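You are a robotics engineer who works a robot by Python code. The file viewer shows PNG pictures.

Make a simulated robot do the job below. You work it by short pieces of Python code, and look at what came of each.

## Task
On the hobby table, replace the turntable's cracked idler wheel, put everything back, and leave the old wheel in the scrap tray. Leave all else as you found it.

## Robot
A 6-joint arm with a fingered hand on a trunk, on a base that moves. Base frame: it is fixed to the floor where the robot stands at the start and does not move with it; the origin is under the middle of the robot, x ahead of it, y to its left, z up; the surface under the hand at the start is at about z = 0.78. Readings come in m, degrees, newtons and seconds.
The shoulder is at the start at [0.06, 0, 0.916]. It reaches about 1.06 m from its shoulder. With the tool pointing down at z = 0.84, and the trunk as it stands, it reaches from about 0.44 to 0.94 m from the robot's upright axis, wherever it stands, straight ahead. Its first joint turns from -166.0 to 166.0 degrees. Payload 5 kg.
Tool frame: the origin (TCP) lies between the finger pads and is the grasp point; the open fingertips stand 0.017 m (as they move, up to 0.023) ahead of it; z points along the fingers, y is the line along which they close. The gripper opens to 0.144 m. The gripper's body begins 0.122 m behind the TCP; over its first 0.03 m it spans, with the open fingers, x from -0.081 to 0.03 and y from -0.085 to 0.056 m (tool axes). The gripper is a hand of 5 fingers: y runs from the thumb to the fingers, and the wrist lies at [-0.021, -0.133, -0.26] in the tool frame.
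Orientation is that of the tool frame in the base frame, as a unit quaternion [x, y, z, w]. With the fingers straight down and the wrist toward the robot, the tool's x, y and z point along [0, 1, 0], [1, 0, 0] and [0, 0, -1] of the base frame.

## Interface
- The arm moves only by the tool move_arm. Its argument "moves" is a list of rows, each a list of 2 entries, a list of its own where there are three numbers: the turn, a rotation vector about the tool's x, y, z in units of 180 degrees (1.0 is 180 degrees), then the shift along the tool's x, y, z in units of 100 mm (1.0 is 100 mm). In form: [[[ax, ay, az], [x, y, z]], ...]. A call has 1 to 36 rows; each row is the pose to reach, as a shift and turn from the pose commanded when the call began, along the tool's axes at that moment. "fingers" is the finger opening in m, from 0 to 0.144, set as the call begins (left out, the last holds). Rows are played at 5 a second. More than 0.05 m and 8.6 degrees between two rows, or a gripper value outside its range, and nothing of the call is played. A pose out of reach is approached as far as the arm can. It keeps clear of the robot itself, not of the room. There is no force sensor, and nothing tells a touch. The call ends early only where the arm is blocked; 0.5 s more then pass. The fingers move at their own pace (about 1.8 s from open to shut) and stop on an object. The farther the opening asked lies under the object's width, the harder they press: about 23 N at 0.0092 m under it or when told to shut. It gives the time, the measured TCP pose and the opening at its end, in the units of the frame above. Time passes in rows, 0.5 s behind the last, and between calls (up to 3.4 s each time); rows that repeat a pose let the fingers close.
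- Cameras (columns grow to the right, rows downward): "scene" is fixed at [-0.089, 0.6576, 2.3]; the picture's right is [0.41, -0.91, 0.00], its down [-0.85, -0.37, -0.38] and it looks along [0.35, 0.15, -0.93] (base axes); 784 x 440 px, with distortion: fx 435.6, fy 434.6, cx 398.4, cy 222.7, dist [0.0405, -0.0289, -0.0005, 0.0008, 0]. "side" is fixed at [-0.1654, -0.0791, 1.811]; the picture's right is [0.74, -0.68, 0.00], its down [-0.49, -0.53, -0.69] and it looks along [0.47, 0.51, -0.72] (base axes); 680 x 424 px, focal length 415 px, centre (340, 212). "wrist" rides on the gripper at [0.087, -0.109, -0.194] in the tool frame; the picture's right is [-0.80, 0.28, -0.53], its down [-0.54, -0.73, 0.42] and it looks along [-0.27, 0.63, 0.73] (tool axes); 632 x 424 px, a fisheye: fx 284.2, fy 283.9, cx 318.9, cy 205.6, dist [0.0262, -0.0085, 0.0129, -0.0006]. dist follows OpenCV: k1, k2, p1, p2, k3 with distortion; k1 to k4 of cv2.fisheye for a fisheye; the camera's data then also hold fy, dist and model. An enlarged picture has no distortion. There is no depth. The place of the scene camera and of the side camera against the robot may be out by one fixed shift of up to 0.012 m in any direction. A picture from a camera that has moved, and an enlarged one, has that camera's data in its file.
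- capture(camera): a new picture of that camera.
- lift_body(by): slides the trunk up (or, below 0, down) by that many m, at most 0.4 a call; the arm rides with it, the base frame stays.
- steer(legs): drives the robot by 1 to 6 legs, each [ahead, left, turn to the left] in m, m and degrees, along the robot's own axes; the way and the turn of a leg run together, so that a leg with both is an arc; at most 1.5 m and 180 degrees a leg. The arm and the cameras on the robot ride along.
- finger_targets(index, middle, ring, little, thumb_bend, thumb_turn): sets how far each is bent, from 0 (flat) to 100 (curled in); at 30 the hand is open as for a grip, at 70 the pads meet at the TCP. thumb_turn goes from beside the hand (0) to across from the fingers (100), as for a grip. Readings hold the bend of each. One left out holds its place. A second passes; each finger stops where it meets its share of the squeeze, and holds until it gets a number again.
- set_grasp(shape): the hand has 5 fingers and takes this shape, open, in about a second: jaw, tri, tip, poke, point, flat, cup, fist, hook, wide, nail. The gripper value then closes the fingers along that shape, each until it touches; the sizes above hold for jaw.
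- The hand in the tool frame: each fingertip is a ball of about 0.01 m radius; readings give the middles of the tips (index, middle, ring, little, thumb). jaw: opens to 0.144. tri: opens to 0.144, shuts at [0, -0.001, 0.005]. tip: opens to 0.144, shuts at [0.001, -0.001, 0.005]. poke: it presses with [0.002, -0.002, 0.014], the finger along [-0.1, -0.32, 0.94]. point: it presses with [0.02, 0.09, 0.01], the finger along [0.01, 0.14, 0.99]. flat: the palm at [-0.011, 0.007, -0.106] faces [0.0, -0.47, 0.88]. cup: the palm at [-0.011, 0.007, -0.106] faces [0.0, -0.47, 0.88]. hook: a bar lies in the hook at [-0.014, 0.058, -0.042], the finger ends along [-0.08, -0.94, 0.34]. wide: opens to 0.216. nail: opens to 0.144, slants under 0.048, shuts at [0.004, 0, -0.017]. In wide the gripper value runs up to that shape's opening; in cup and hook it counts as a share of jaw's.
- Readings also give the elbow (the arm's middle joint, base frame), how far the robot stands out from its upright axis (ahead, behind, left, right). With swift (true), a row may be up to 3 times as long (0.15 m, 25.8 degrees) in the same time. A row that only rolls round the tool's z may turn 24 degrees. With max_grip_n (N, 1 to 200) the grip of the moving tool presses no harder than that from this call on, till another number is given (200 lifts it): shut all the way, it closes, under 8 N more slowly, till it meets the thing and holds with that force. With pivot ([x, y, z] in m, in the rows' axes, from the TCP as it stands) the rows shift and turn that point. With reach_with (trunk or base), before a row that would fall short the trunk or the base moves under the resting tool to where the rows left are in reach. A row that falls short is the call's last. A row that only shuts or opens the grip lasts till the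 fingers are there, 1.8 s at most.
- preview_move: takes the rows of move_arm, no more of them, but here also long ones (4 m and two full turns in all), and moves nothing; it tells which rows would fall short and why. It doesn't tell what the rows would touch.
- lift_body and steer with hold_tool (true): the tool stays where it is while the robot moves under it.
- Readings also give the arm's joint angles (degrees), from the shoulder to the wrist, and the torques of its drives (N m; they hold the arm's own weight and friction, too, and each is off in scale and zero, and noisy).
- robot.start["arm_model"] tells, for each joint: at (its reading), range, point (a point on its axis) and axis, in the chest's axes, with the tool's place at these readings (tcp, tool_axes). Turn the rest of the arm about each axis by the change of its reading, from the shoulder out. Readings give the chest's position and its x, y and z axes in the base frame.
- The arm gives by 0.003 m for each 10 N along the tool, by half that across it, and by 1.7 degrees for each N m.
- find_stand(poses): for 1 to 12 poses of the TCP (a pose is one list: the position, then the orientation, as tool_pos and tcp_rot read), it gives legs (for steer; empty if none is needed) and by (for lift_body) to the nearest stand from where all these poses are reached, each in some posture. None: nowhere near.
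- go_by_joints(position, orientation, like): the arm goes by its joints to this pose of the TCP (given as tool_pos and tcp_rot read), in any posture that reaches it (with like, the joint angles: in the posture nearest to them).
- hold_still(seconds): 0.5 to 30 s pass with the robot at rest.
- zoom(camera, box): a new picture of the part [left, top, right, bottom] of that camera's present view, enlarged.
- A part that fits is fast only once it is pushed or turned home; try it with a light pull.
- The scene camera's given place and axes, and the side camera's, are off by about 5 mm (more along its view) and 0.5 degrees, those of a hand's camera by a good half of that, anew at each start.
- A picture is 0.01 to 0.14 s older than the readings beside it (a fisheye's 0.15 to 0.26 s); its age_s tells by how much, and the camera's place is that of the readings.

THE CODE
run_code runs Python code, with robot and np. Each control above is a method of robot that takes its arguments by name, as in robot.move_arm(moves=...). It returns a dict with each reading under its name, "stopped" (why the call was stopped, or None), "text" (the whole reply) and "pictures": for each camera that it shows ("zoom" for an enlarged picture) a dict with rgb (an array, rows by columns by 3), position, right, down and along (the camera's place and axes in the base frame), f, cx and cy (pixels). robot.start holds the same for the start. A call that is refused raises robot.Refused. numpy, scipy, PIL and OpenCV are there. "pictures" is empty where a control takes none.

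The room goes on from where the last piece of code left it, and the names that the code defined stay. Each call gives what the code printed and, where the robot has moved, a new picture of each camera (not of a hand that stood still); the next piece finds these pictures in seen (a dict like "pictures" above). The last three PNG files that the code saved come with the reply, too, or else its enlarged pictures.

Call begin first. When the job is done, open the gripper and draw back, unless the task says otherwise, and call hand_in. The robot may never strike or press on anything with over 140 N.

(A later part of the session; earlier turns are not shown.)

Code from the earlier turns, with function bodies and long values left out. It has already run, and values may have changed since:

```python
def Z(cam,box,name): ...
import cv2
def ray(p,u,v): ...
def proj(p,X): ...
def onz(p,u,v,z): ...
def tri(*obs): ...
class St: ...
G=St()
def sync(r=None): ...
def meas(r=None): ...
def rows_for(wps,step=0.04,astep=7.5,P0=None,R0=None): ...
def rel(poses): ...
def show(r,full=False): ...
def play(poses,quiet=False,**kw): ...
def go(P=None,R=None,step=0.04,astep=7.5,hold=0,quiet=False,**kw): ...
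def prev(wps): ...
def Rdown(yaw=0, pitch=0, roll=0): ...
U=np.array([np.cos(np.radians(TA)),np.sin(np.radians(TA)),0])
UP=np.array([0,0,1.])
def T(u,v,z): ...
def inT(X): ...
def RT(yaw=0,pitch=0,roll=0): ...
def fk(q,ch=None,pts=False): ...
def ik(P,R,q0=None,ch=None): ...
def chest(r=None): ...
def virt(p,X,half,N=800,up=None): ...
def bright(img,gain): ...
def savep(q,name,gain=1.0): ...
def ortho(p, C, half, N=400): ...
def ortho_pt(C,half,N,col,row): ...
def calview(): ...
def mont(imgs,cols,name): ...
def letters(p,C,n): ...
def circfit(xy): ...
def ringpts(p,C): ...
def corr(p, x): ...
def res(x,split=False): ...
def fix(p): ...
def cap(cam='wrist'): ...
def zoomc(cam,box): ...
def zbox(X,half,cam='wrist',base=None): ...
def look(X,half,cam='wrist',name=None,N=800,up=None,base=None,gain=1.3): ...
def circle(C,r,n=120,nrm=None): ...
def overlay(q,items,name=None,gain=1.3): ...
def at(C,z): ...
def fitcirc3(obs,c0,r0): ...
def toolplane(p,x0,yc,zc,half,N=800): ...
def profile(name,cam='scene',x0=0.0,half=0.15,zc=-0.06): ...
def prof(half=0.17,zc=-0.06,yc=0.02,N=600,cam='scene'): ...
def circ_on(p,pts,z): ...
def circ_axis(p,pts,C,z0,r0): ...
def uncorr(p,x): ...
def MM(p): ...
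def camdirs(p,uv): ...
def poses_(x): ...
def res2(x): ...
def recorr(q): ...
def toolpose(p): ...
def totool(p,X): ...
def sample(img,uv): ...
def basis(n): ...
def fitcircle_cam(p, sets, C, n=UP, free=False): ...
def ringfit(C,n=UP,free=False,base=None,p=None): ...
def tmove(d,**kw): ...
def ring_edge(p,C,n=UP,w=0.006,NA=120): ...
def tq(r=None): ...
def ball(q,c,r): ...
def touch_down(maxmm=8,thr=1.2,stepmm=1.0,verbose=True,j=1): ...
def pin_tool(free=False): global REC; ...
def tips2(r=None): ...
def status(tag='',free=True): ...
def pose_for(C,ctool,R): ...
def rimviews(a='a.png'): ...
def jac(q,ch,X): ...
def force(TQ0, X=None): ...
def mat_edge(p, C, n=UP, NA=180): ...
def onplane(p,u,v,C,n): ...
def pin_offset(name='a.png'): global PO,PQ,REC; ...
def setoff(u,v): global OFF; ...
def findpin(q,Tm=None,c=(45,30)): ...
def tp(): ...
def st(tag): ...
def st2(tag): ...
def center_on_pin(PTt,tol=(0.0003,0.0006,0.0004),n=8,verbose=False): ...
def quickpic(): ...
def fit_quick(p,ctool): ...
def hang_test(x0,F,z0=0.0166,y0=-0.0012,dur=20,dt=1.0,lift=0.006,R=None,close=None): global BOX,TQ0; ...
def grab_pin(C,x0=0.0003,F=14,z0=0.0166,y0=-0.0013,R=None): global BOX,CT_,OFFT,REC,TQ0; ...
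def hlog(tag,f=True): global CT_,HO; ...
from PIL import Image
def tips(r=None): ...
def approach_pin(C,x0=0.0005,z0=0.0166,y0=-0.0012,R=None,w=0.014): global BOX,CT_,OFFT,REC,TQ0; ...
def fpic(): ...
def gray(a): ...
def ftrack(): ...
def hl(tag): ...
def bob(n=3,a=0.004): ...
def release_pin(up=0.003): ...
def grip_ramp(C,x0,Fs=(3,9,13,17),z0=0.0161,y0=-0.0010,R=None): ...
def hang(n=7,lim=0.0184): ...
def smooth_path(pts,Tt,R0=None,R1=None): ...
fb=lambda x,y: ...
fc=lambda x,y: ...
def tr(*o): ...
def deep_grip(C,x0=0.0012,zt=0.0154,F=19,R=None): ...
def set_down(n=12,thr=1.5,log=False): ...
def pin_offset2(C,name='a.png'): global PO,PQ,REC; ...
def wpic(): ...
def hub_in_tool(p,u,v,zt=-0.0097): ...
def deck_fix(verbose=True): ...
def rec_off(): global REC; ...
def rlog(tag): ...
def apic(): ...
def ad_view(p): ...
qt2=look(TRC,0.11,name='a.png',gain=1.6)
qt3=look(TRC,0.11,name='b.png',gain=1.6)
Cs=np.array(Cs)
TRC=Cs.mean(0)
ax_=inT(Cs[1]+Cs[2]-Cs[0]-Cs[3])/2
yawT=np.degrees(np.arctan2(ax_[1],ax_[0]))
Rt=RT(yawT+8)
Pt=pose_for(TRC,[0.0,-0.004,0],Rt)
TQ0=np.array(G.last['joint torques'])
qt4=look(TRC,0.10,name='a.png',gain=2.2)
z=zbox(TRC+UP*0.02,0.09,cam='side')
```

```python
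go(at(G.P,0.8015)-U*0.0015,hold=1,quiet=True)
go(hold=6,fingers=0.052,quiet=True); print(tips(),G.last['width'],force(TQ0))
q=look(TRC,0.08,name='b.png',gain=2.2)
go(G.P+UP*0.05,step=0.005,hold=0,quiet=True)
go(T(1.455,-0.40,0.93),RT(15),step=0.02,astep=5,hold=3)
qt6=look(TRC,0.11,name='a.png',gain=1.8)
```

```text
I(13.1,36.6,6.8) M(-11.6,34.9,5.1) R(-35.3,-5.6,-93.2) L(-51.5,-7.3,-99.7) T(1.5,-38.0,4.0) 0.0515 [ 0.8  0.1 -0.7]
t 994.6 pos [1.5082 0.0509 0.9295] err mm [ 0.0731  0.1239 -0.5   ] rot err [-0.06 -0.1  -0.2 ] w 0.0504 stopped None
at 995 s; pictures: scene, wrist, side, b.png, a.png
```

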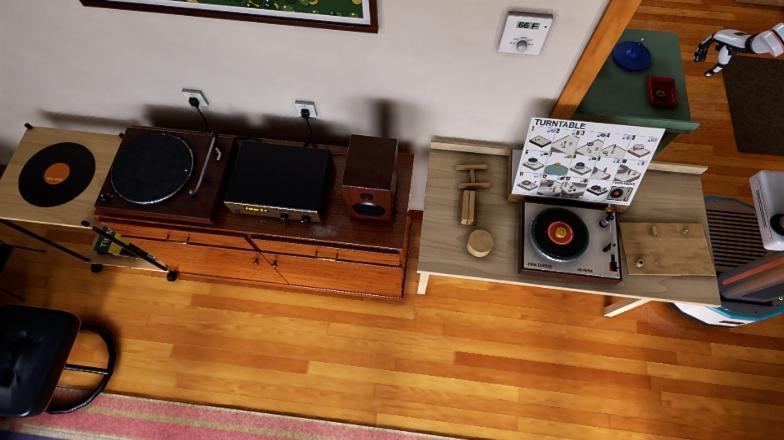

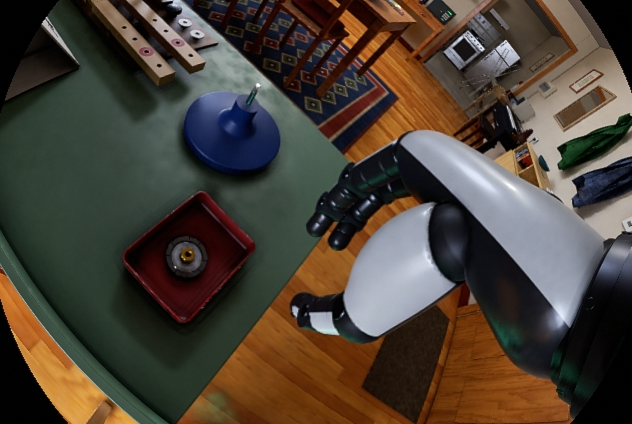

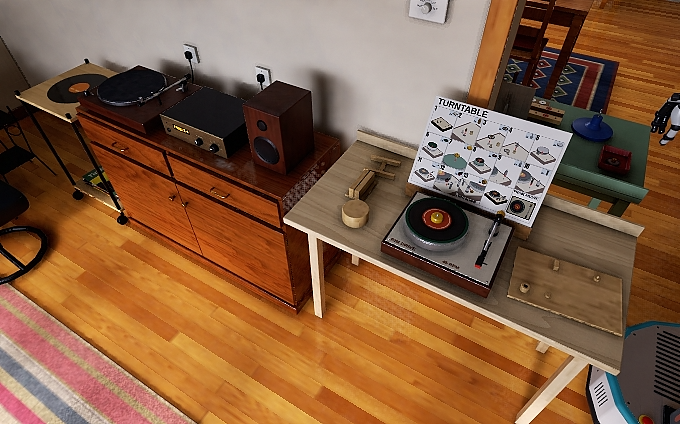

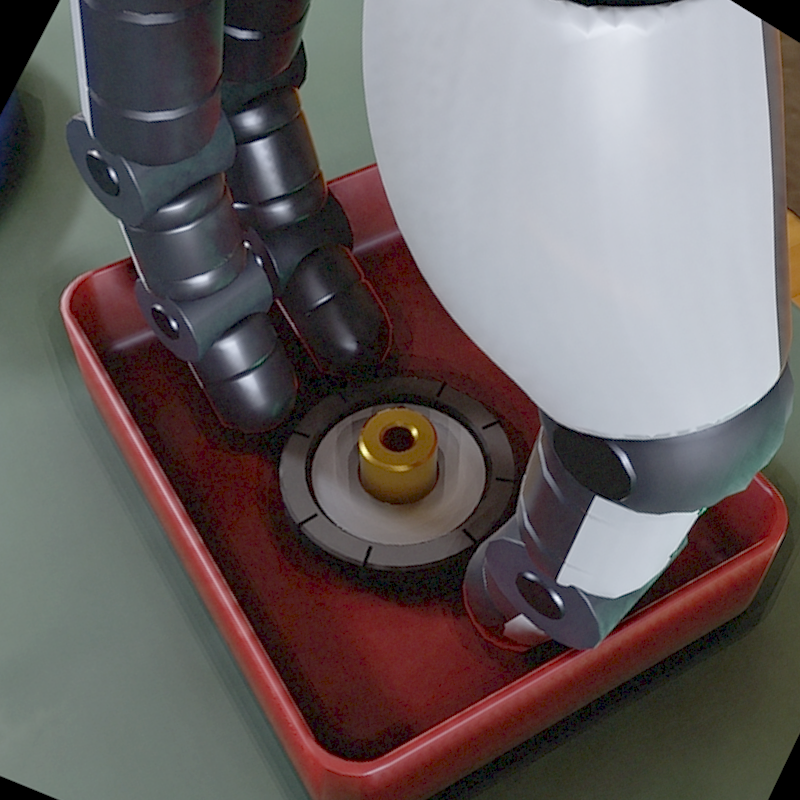

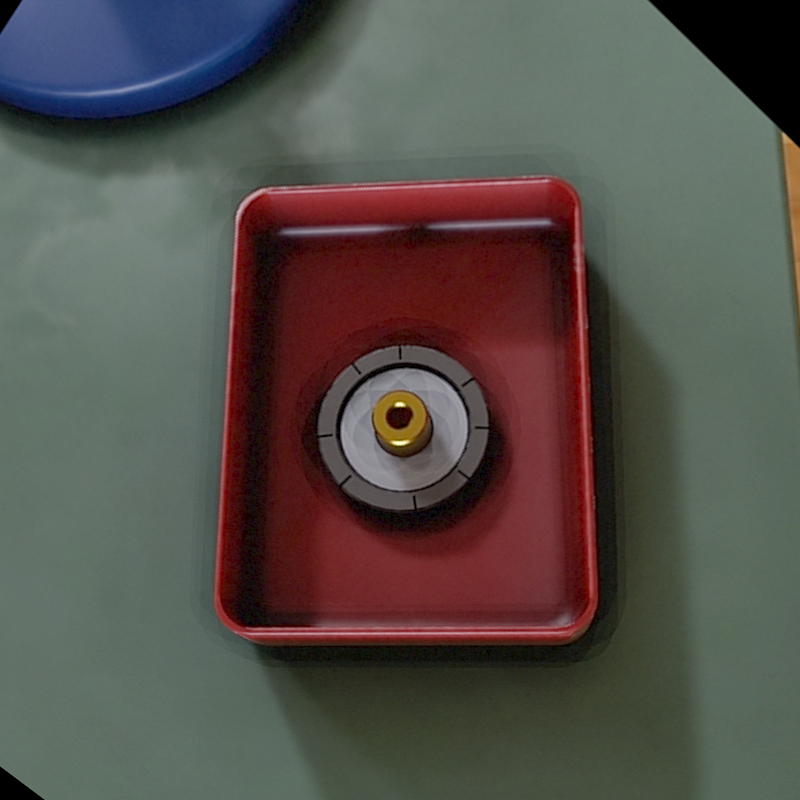

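```python
go(T(1.56,-0.80,1.0),RT(5),fingers=0.10,max_grip_n=200,hold=3)
G.last=robot.hold_still(seconds=2)
s0=robot.start['pictures']['scene']['rgb']; s1=robot.capture(camera='scene')['pictures']['scene']['rgb']
cr=lambda a: cv2.resize(a[20:320,400:740],(680,600),interpolation=cv2.INTER_CUBIC)
Image.fromarray(np.hstack([cr(s0),cr(s1)])).save('a.png')
z=zoomc('scene',[505,185,640,295]); Image.fromarray(bright(z['rgb'],1.3)).resize((1568,int(1568*z['rgb'].shape[0]/z['rgb'].shape[1])),Image.BICUBIC).save('b.png')
z=zoomc('side',[375,180,525,300]); Image.fromarray(bright(z['rgb'],1.5)).resize((1360,int(1360*z['rgb'].shape[0]/z['rgb'].shape[1])),Image.BICUBIC).save('c.png')
```

```text
t 998.0 pos [ 1.7277 -0.3     1.0001] err mm [ 0.3733 -0.0962  0.1   ] rot err [-0.03  0.16  0.13] w 0.1007 stopped None
at 1000 s; pictures: scene, wrist, side, a.png, b.png, c.png
```

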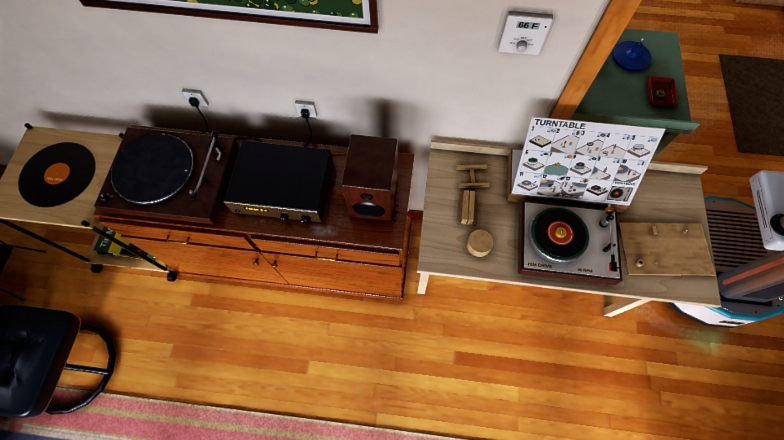

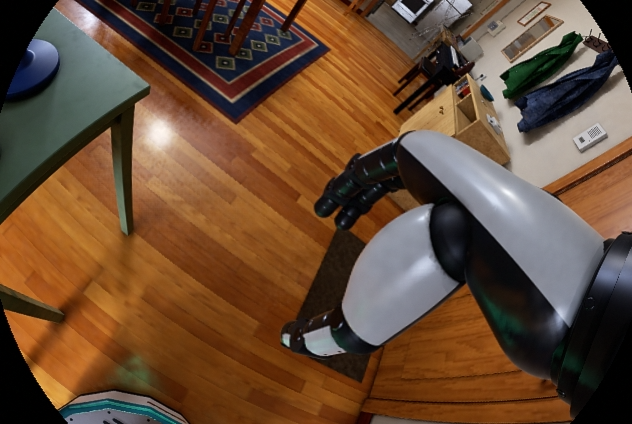

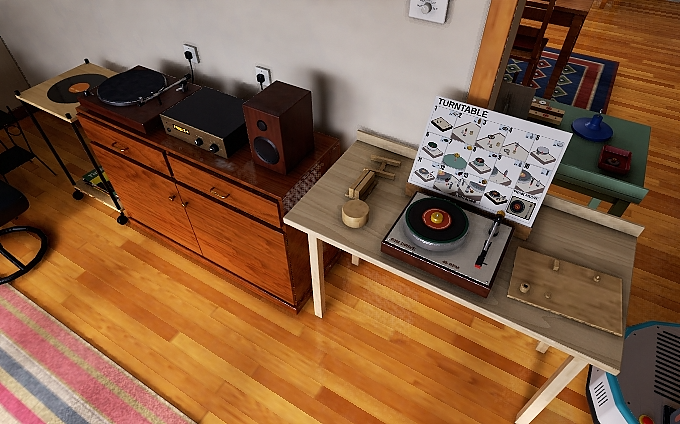

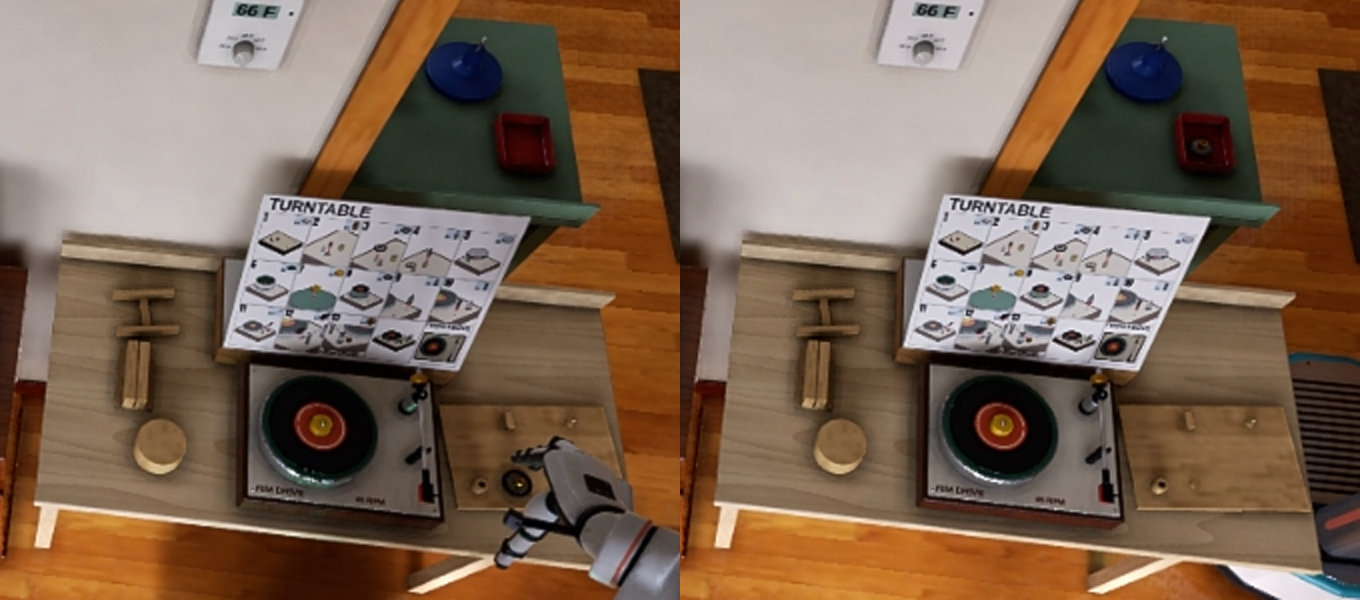

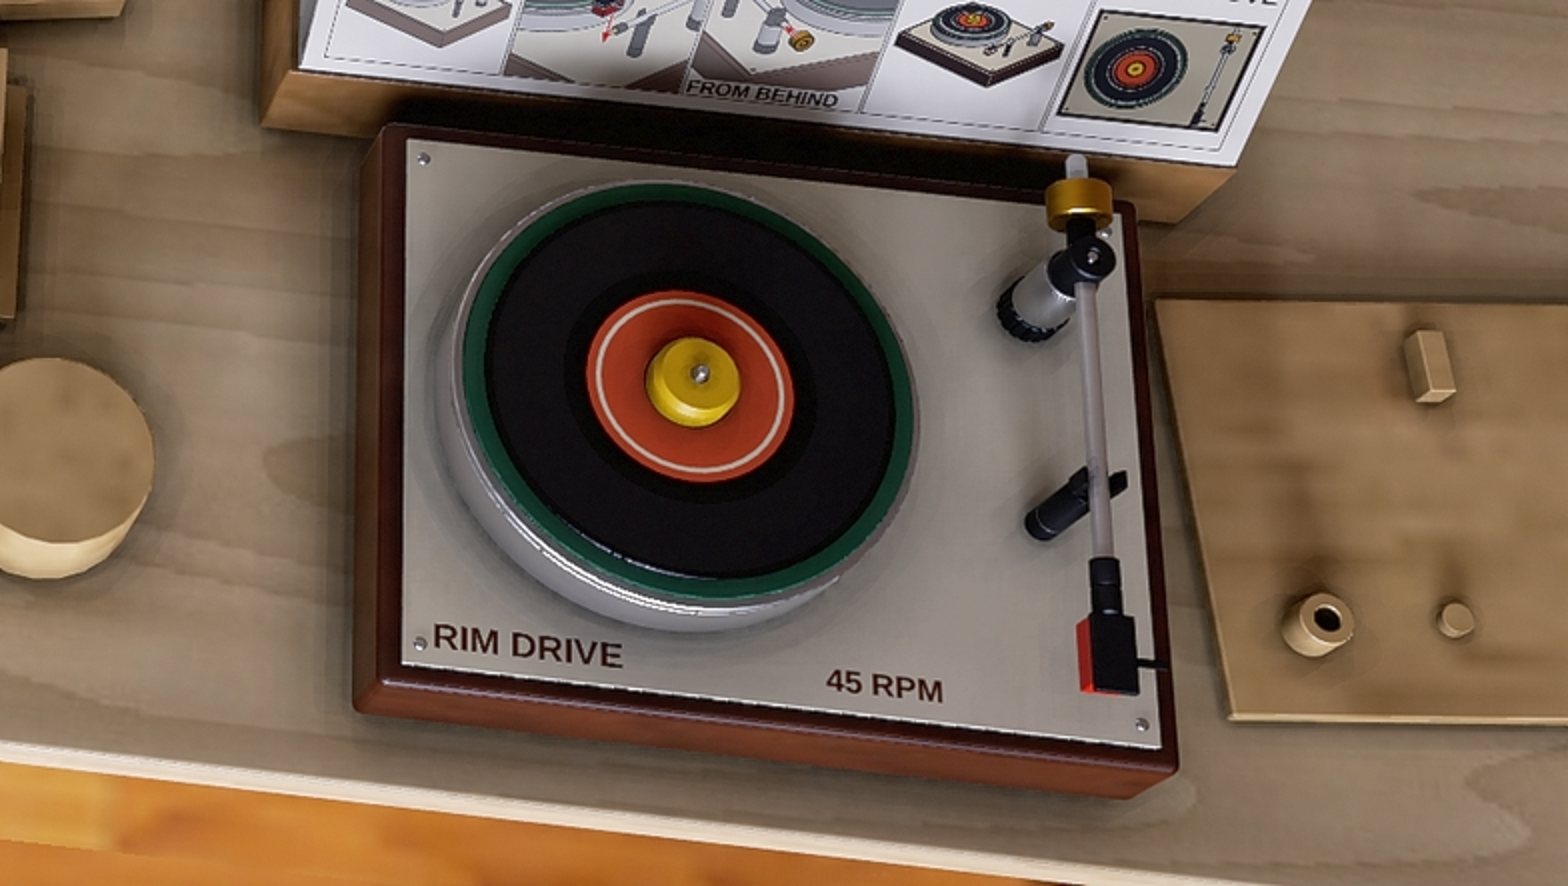

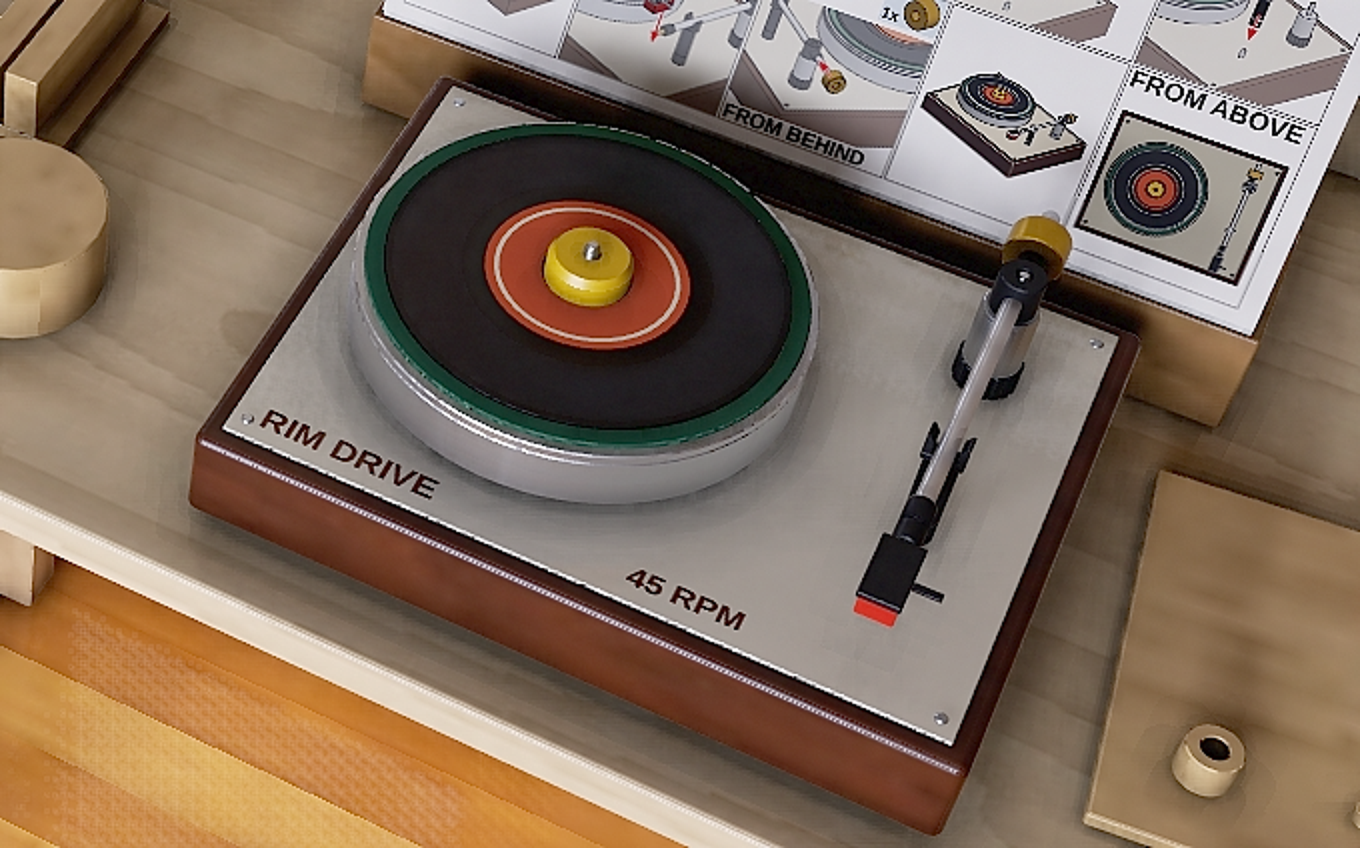

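Request:
hand_in()

```text
Handed in.
```

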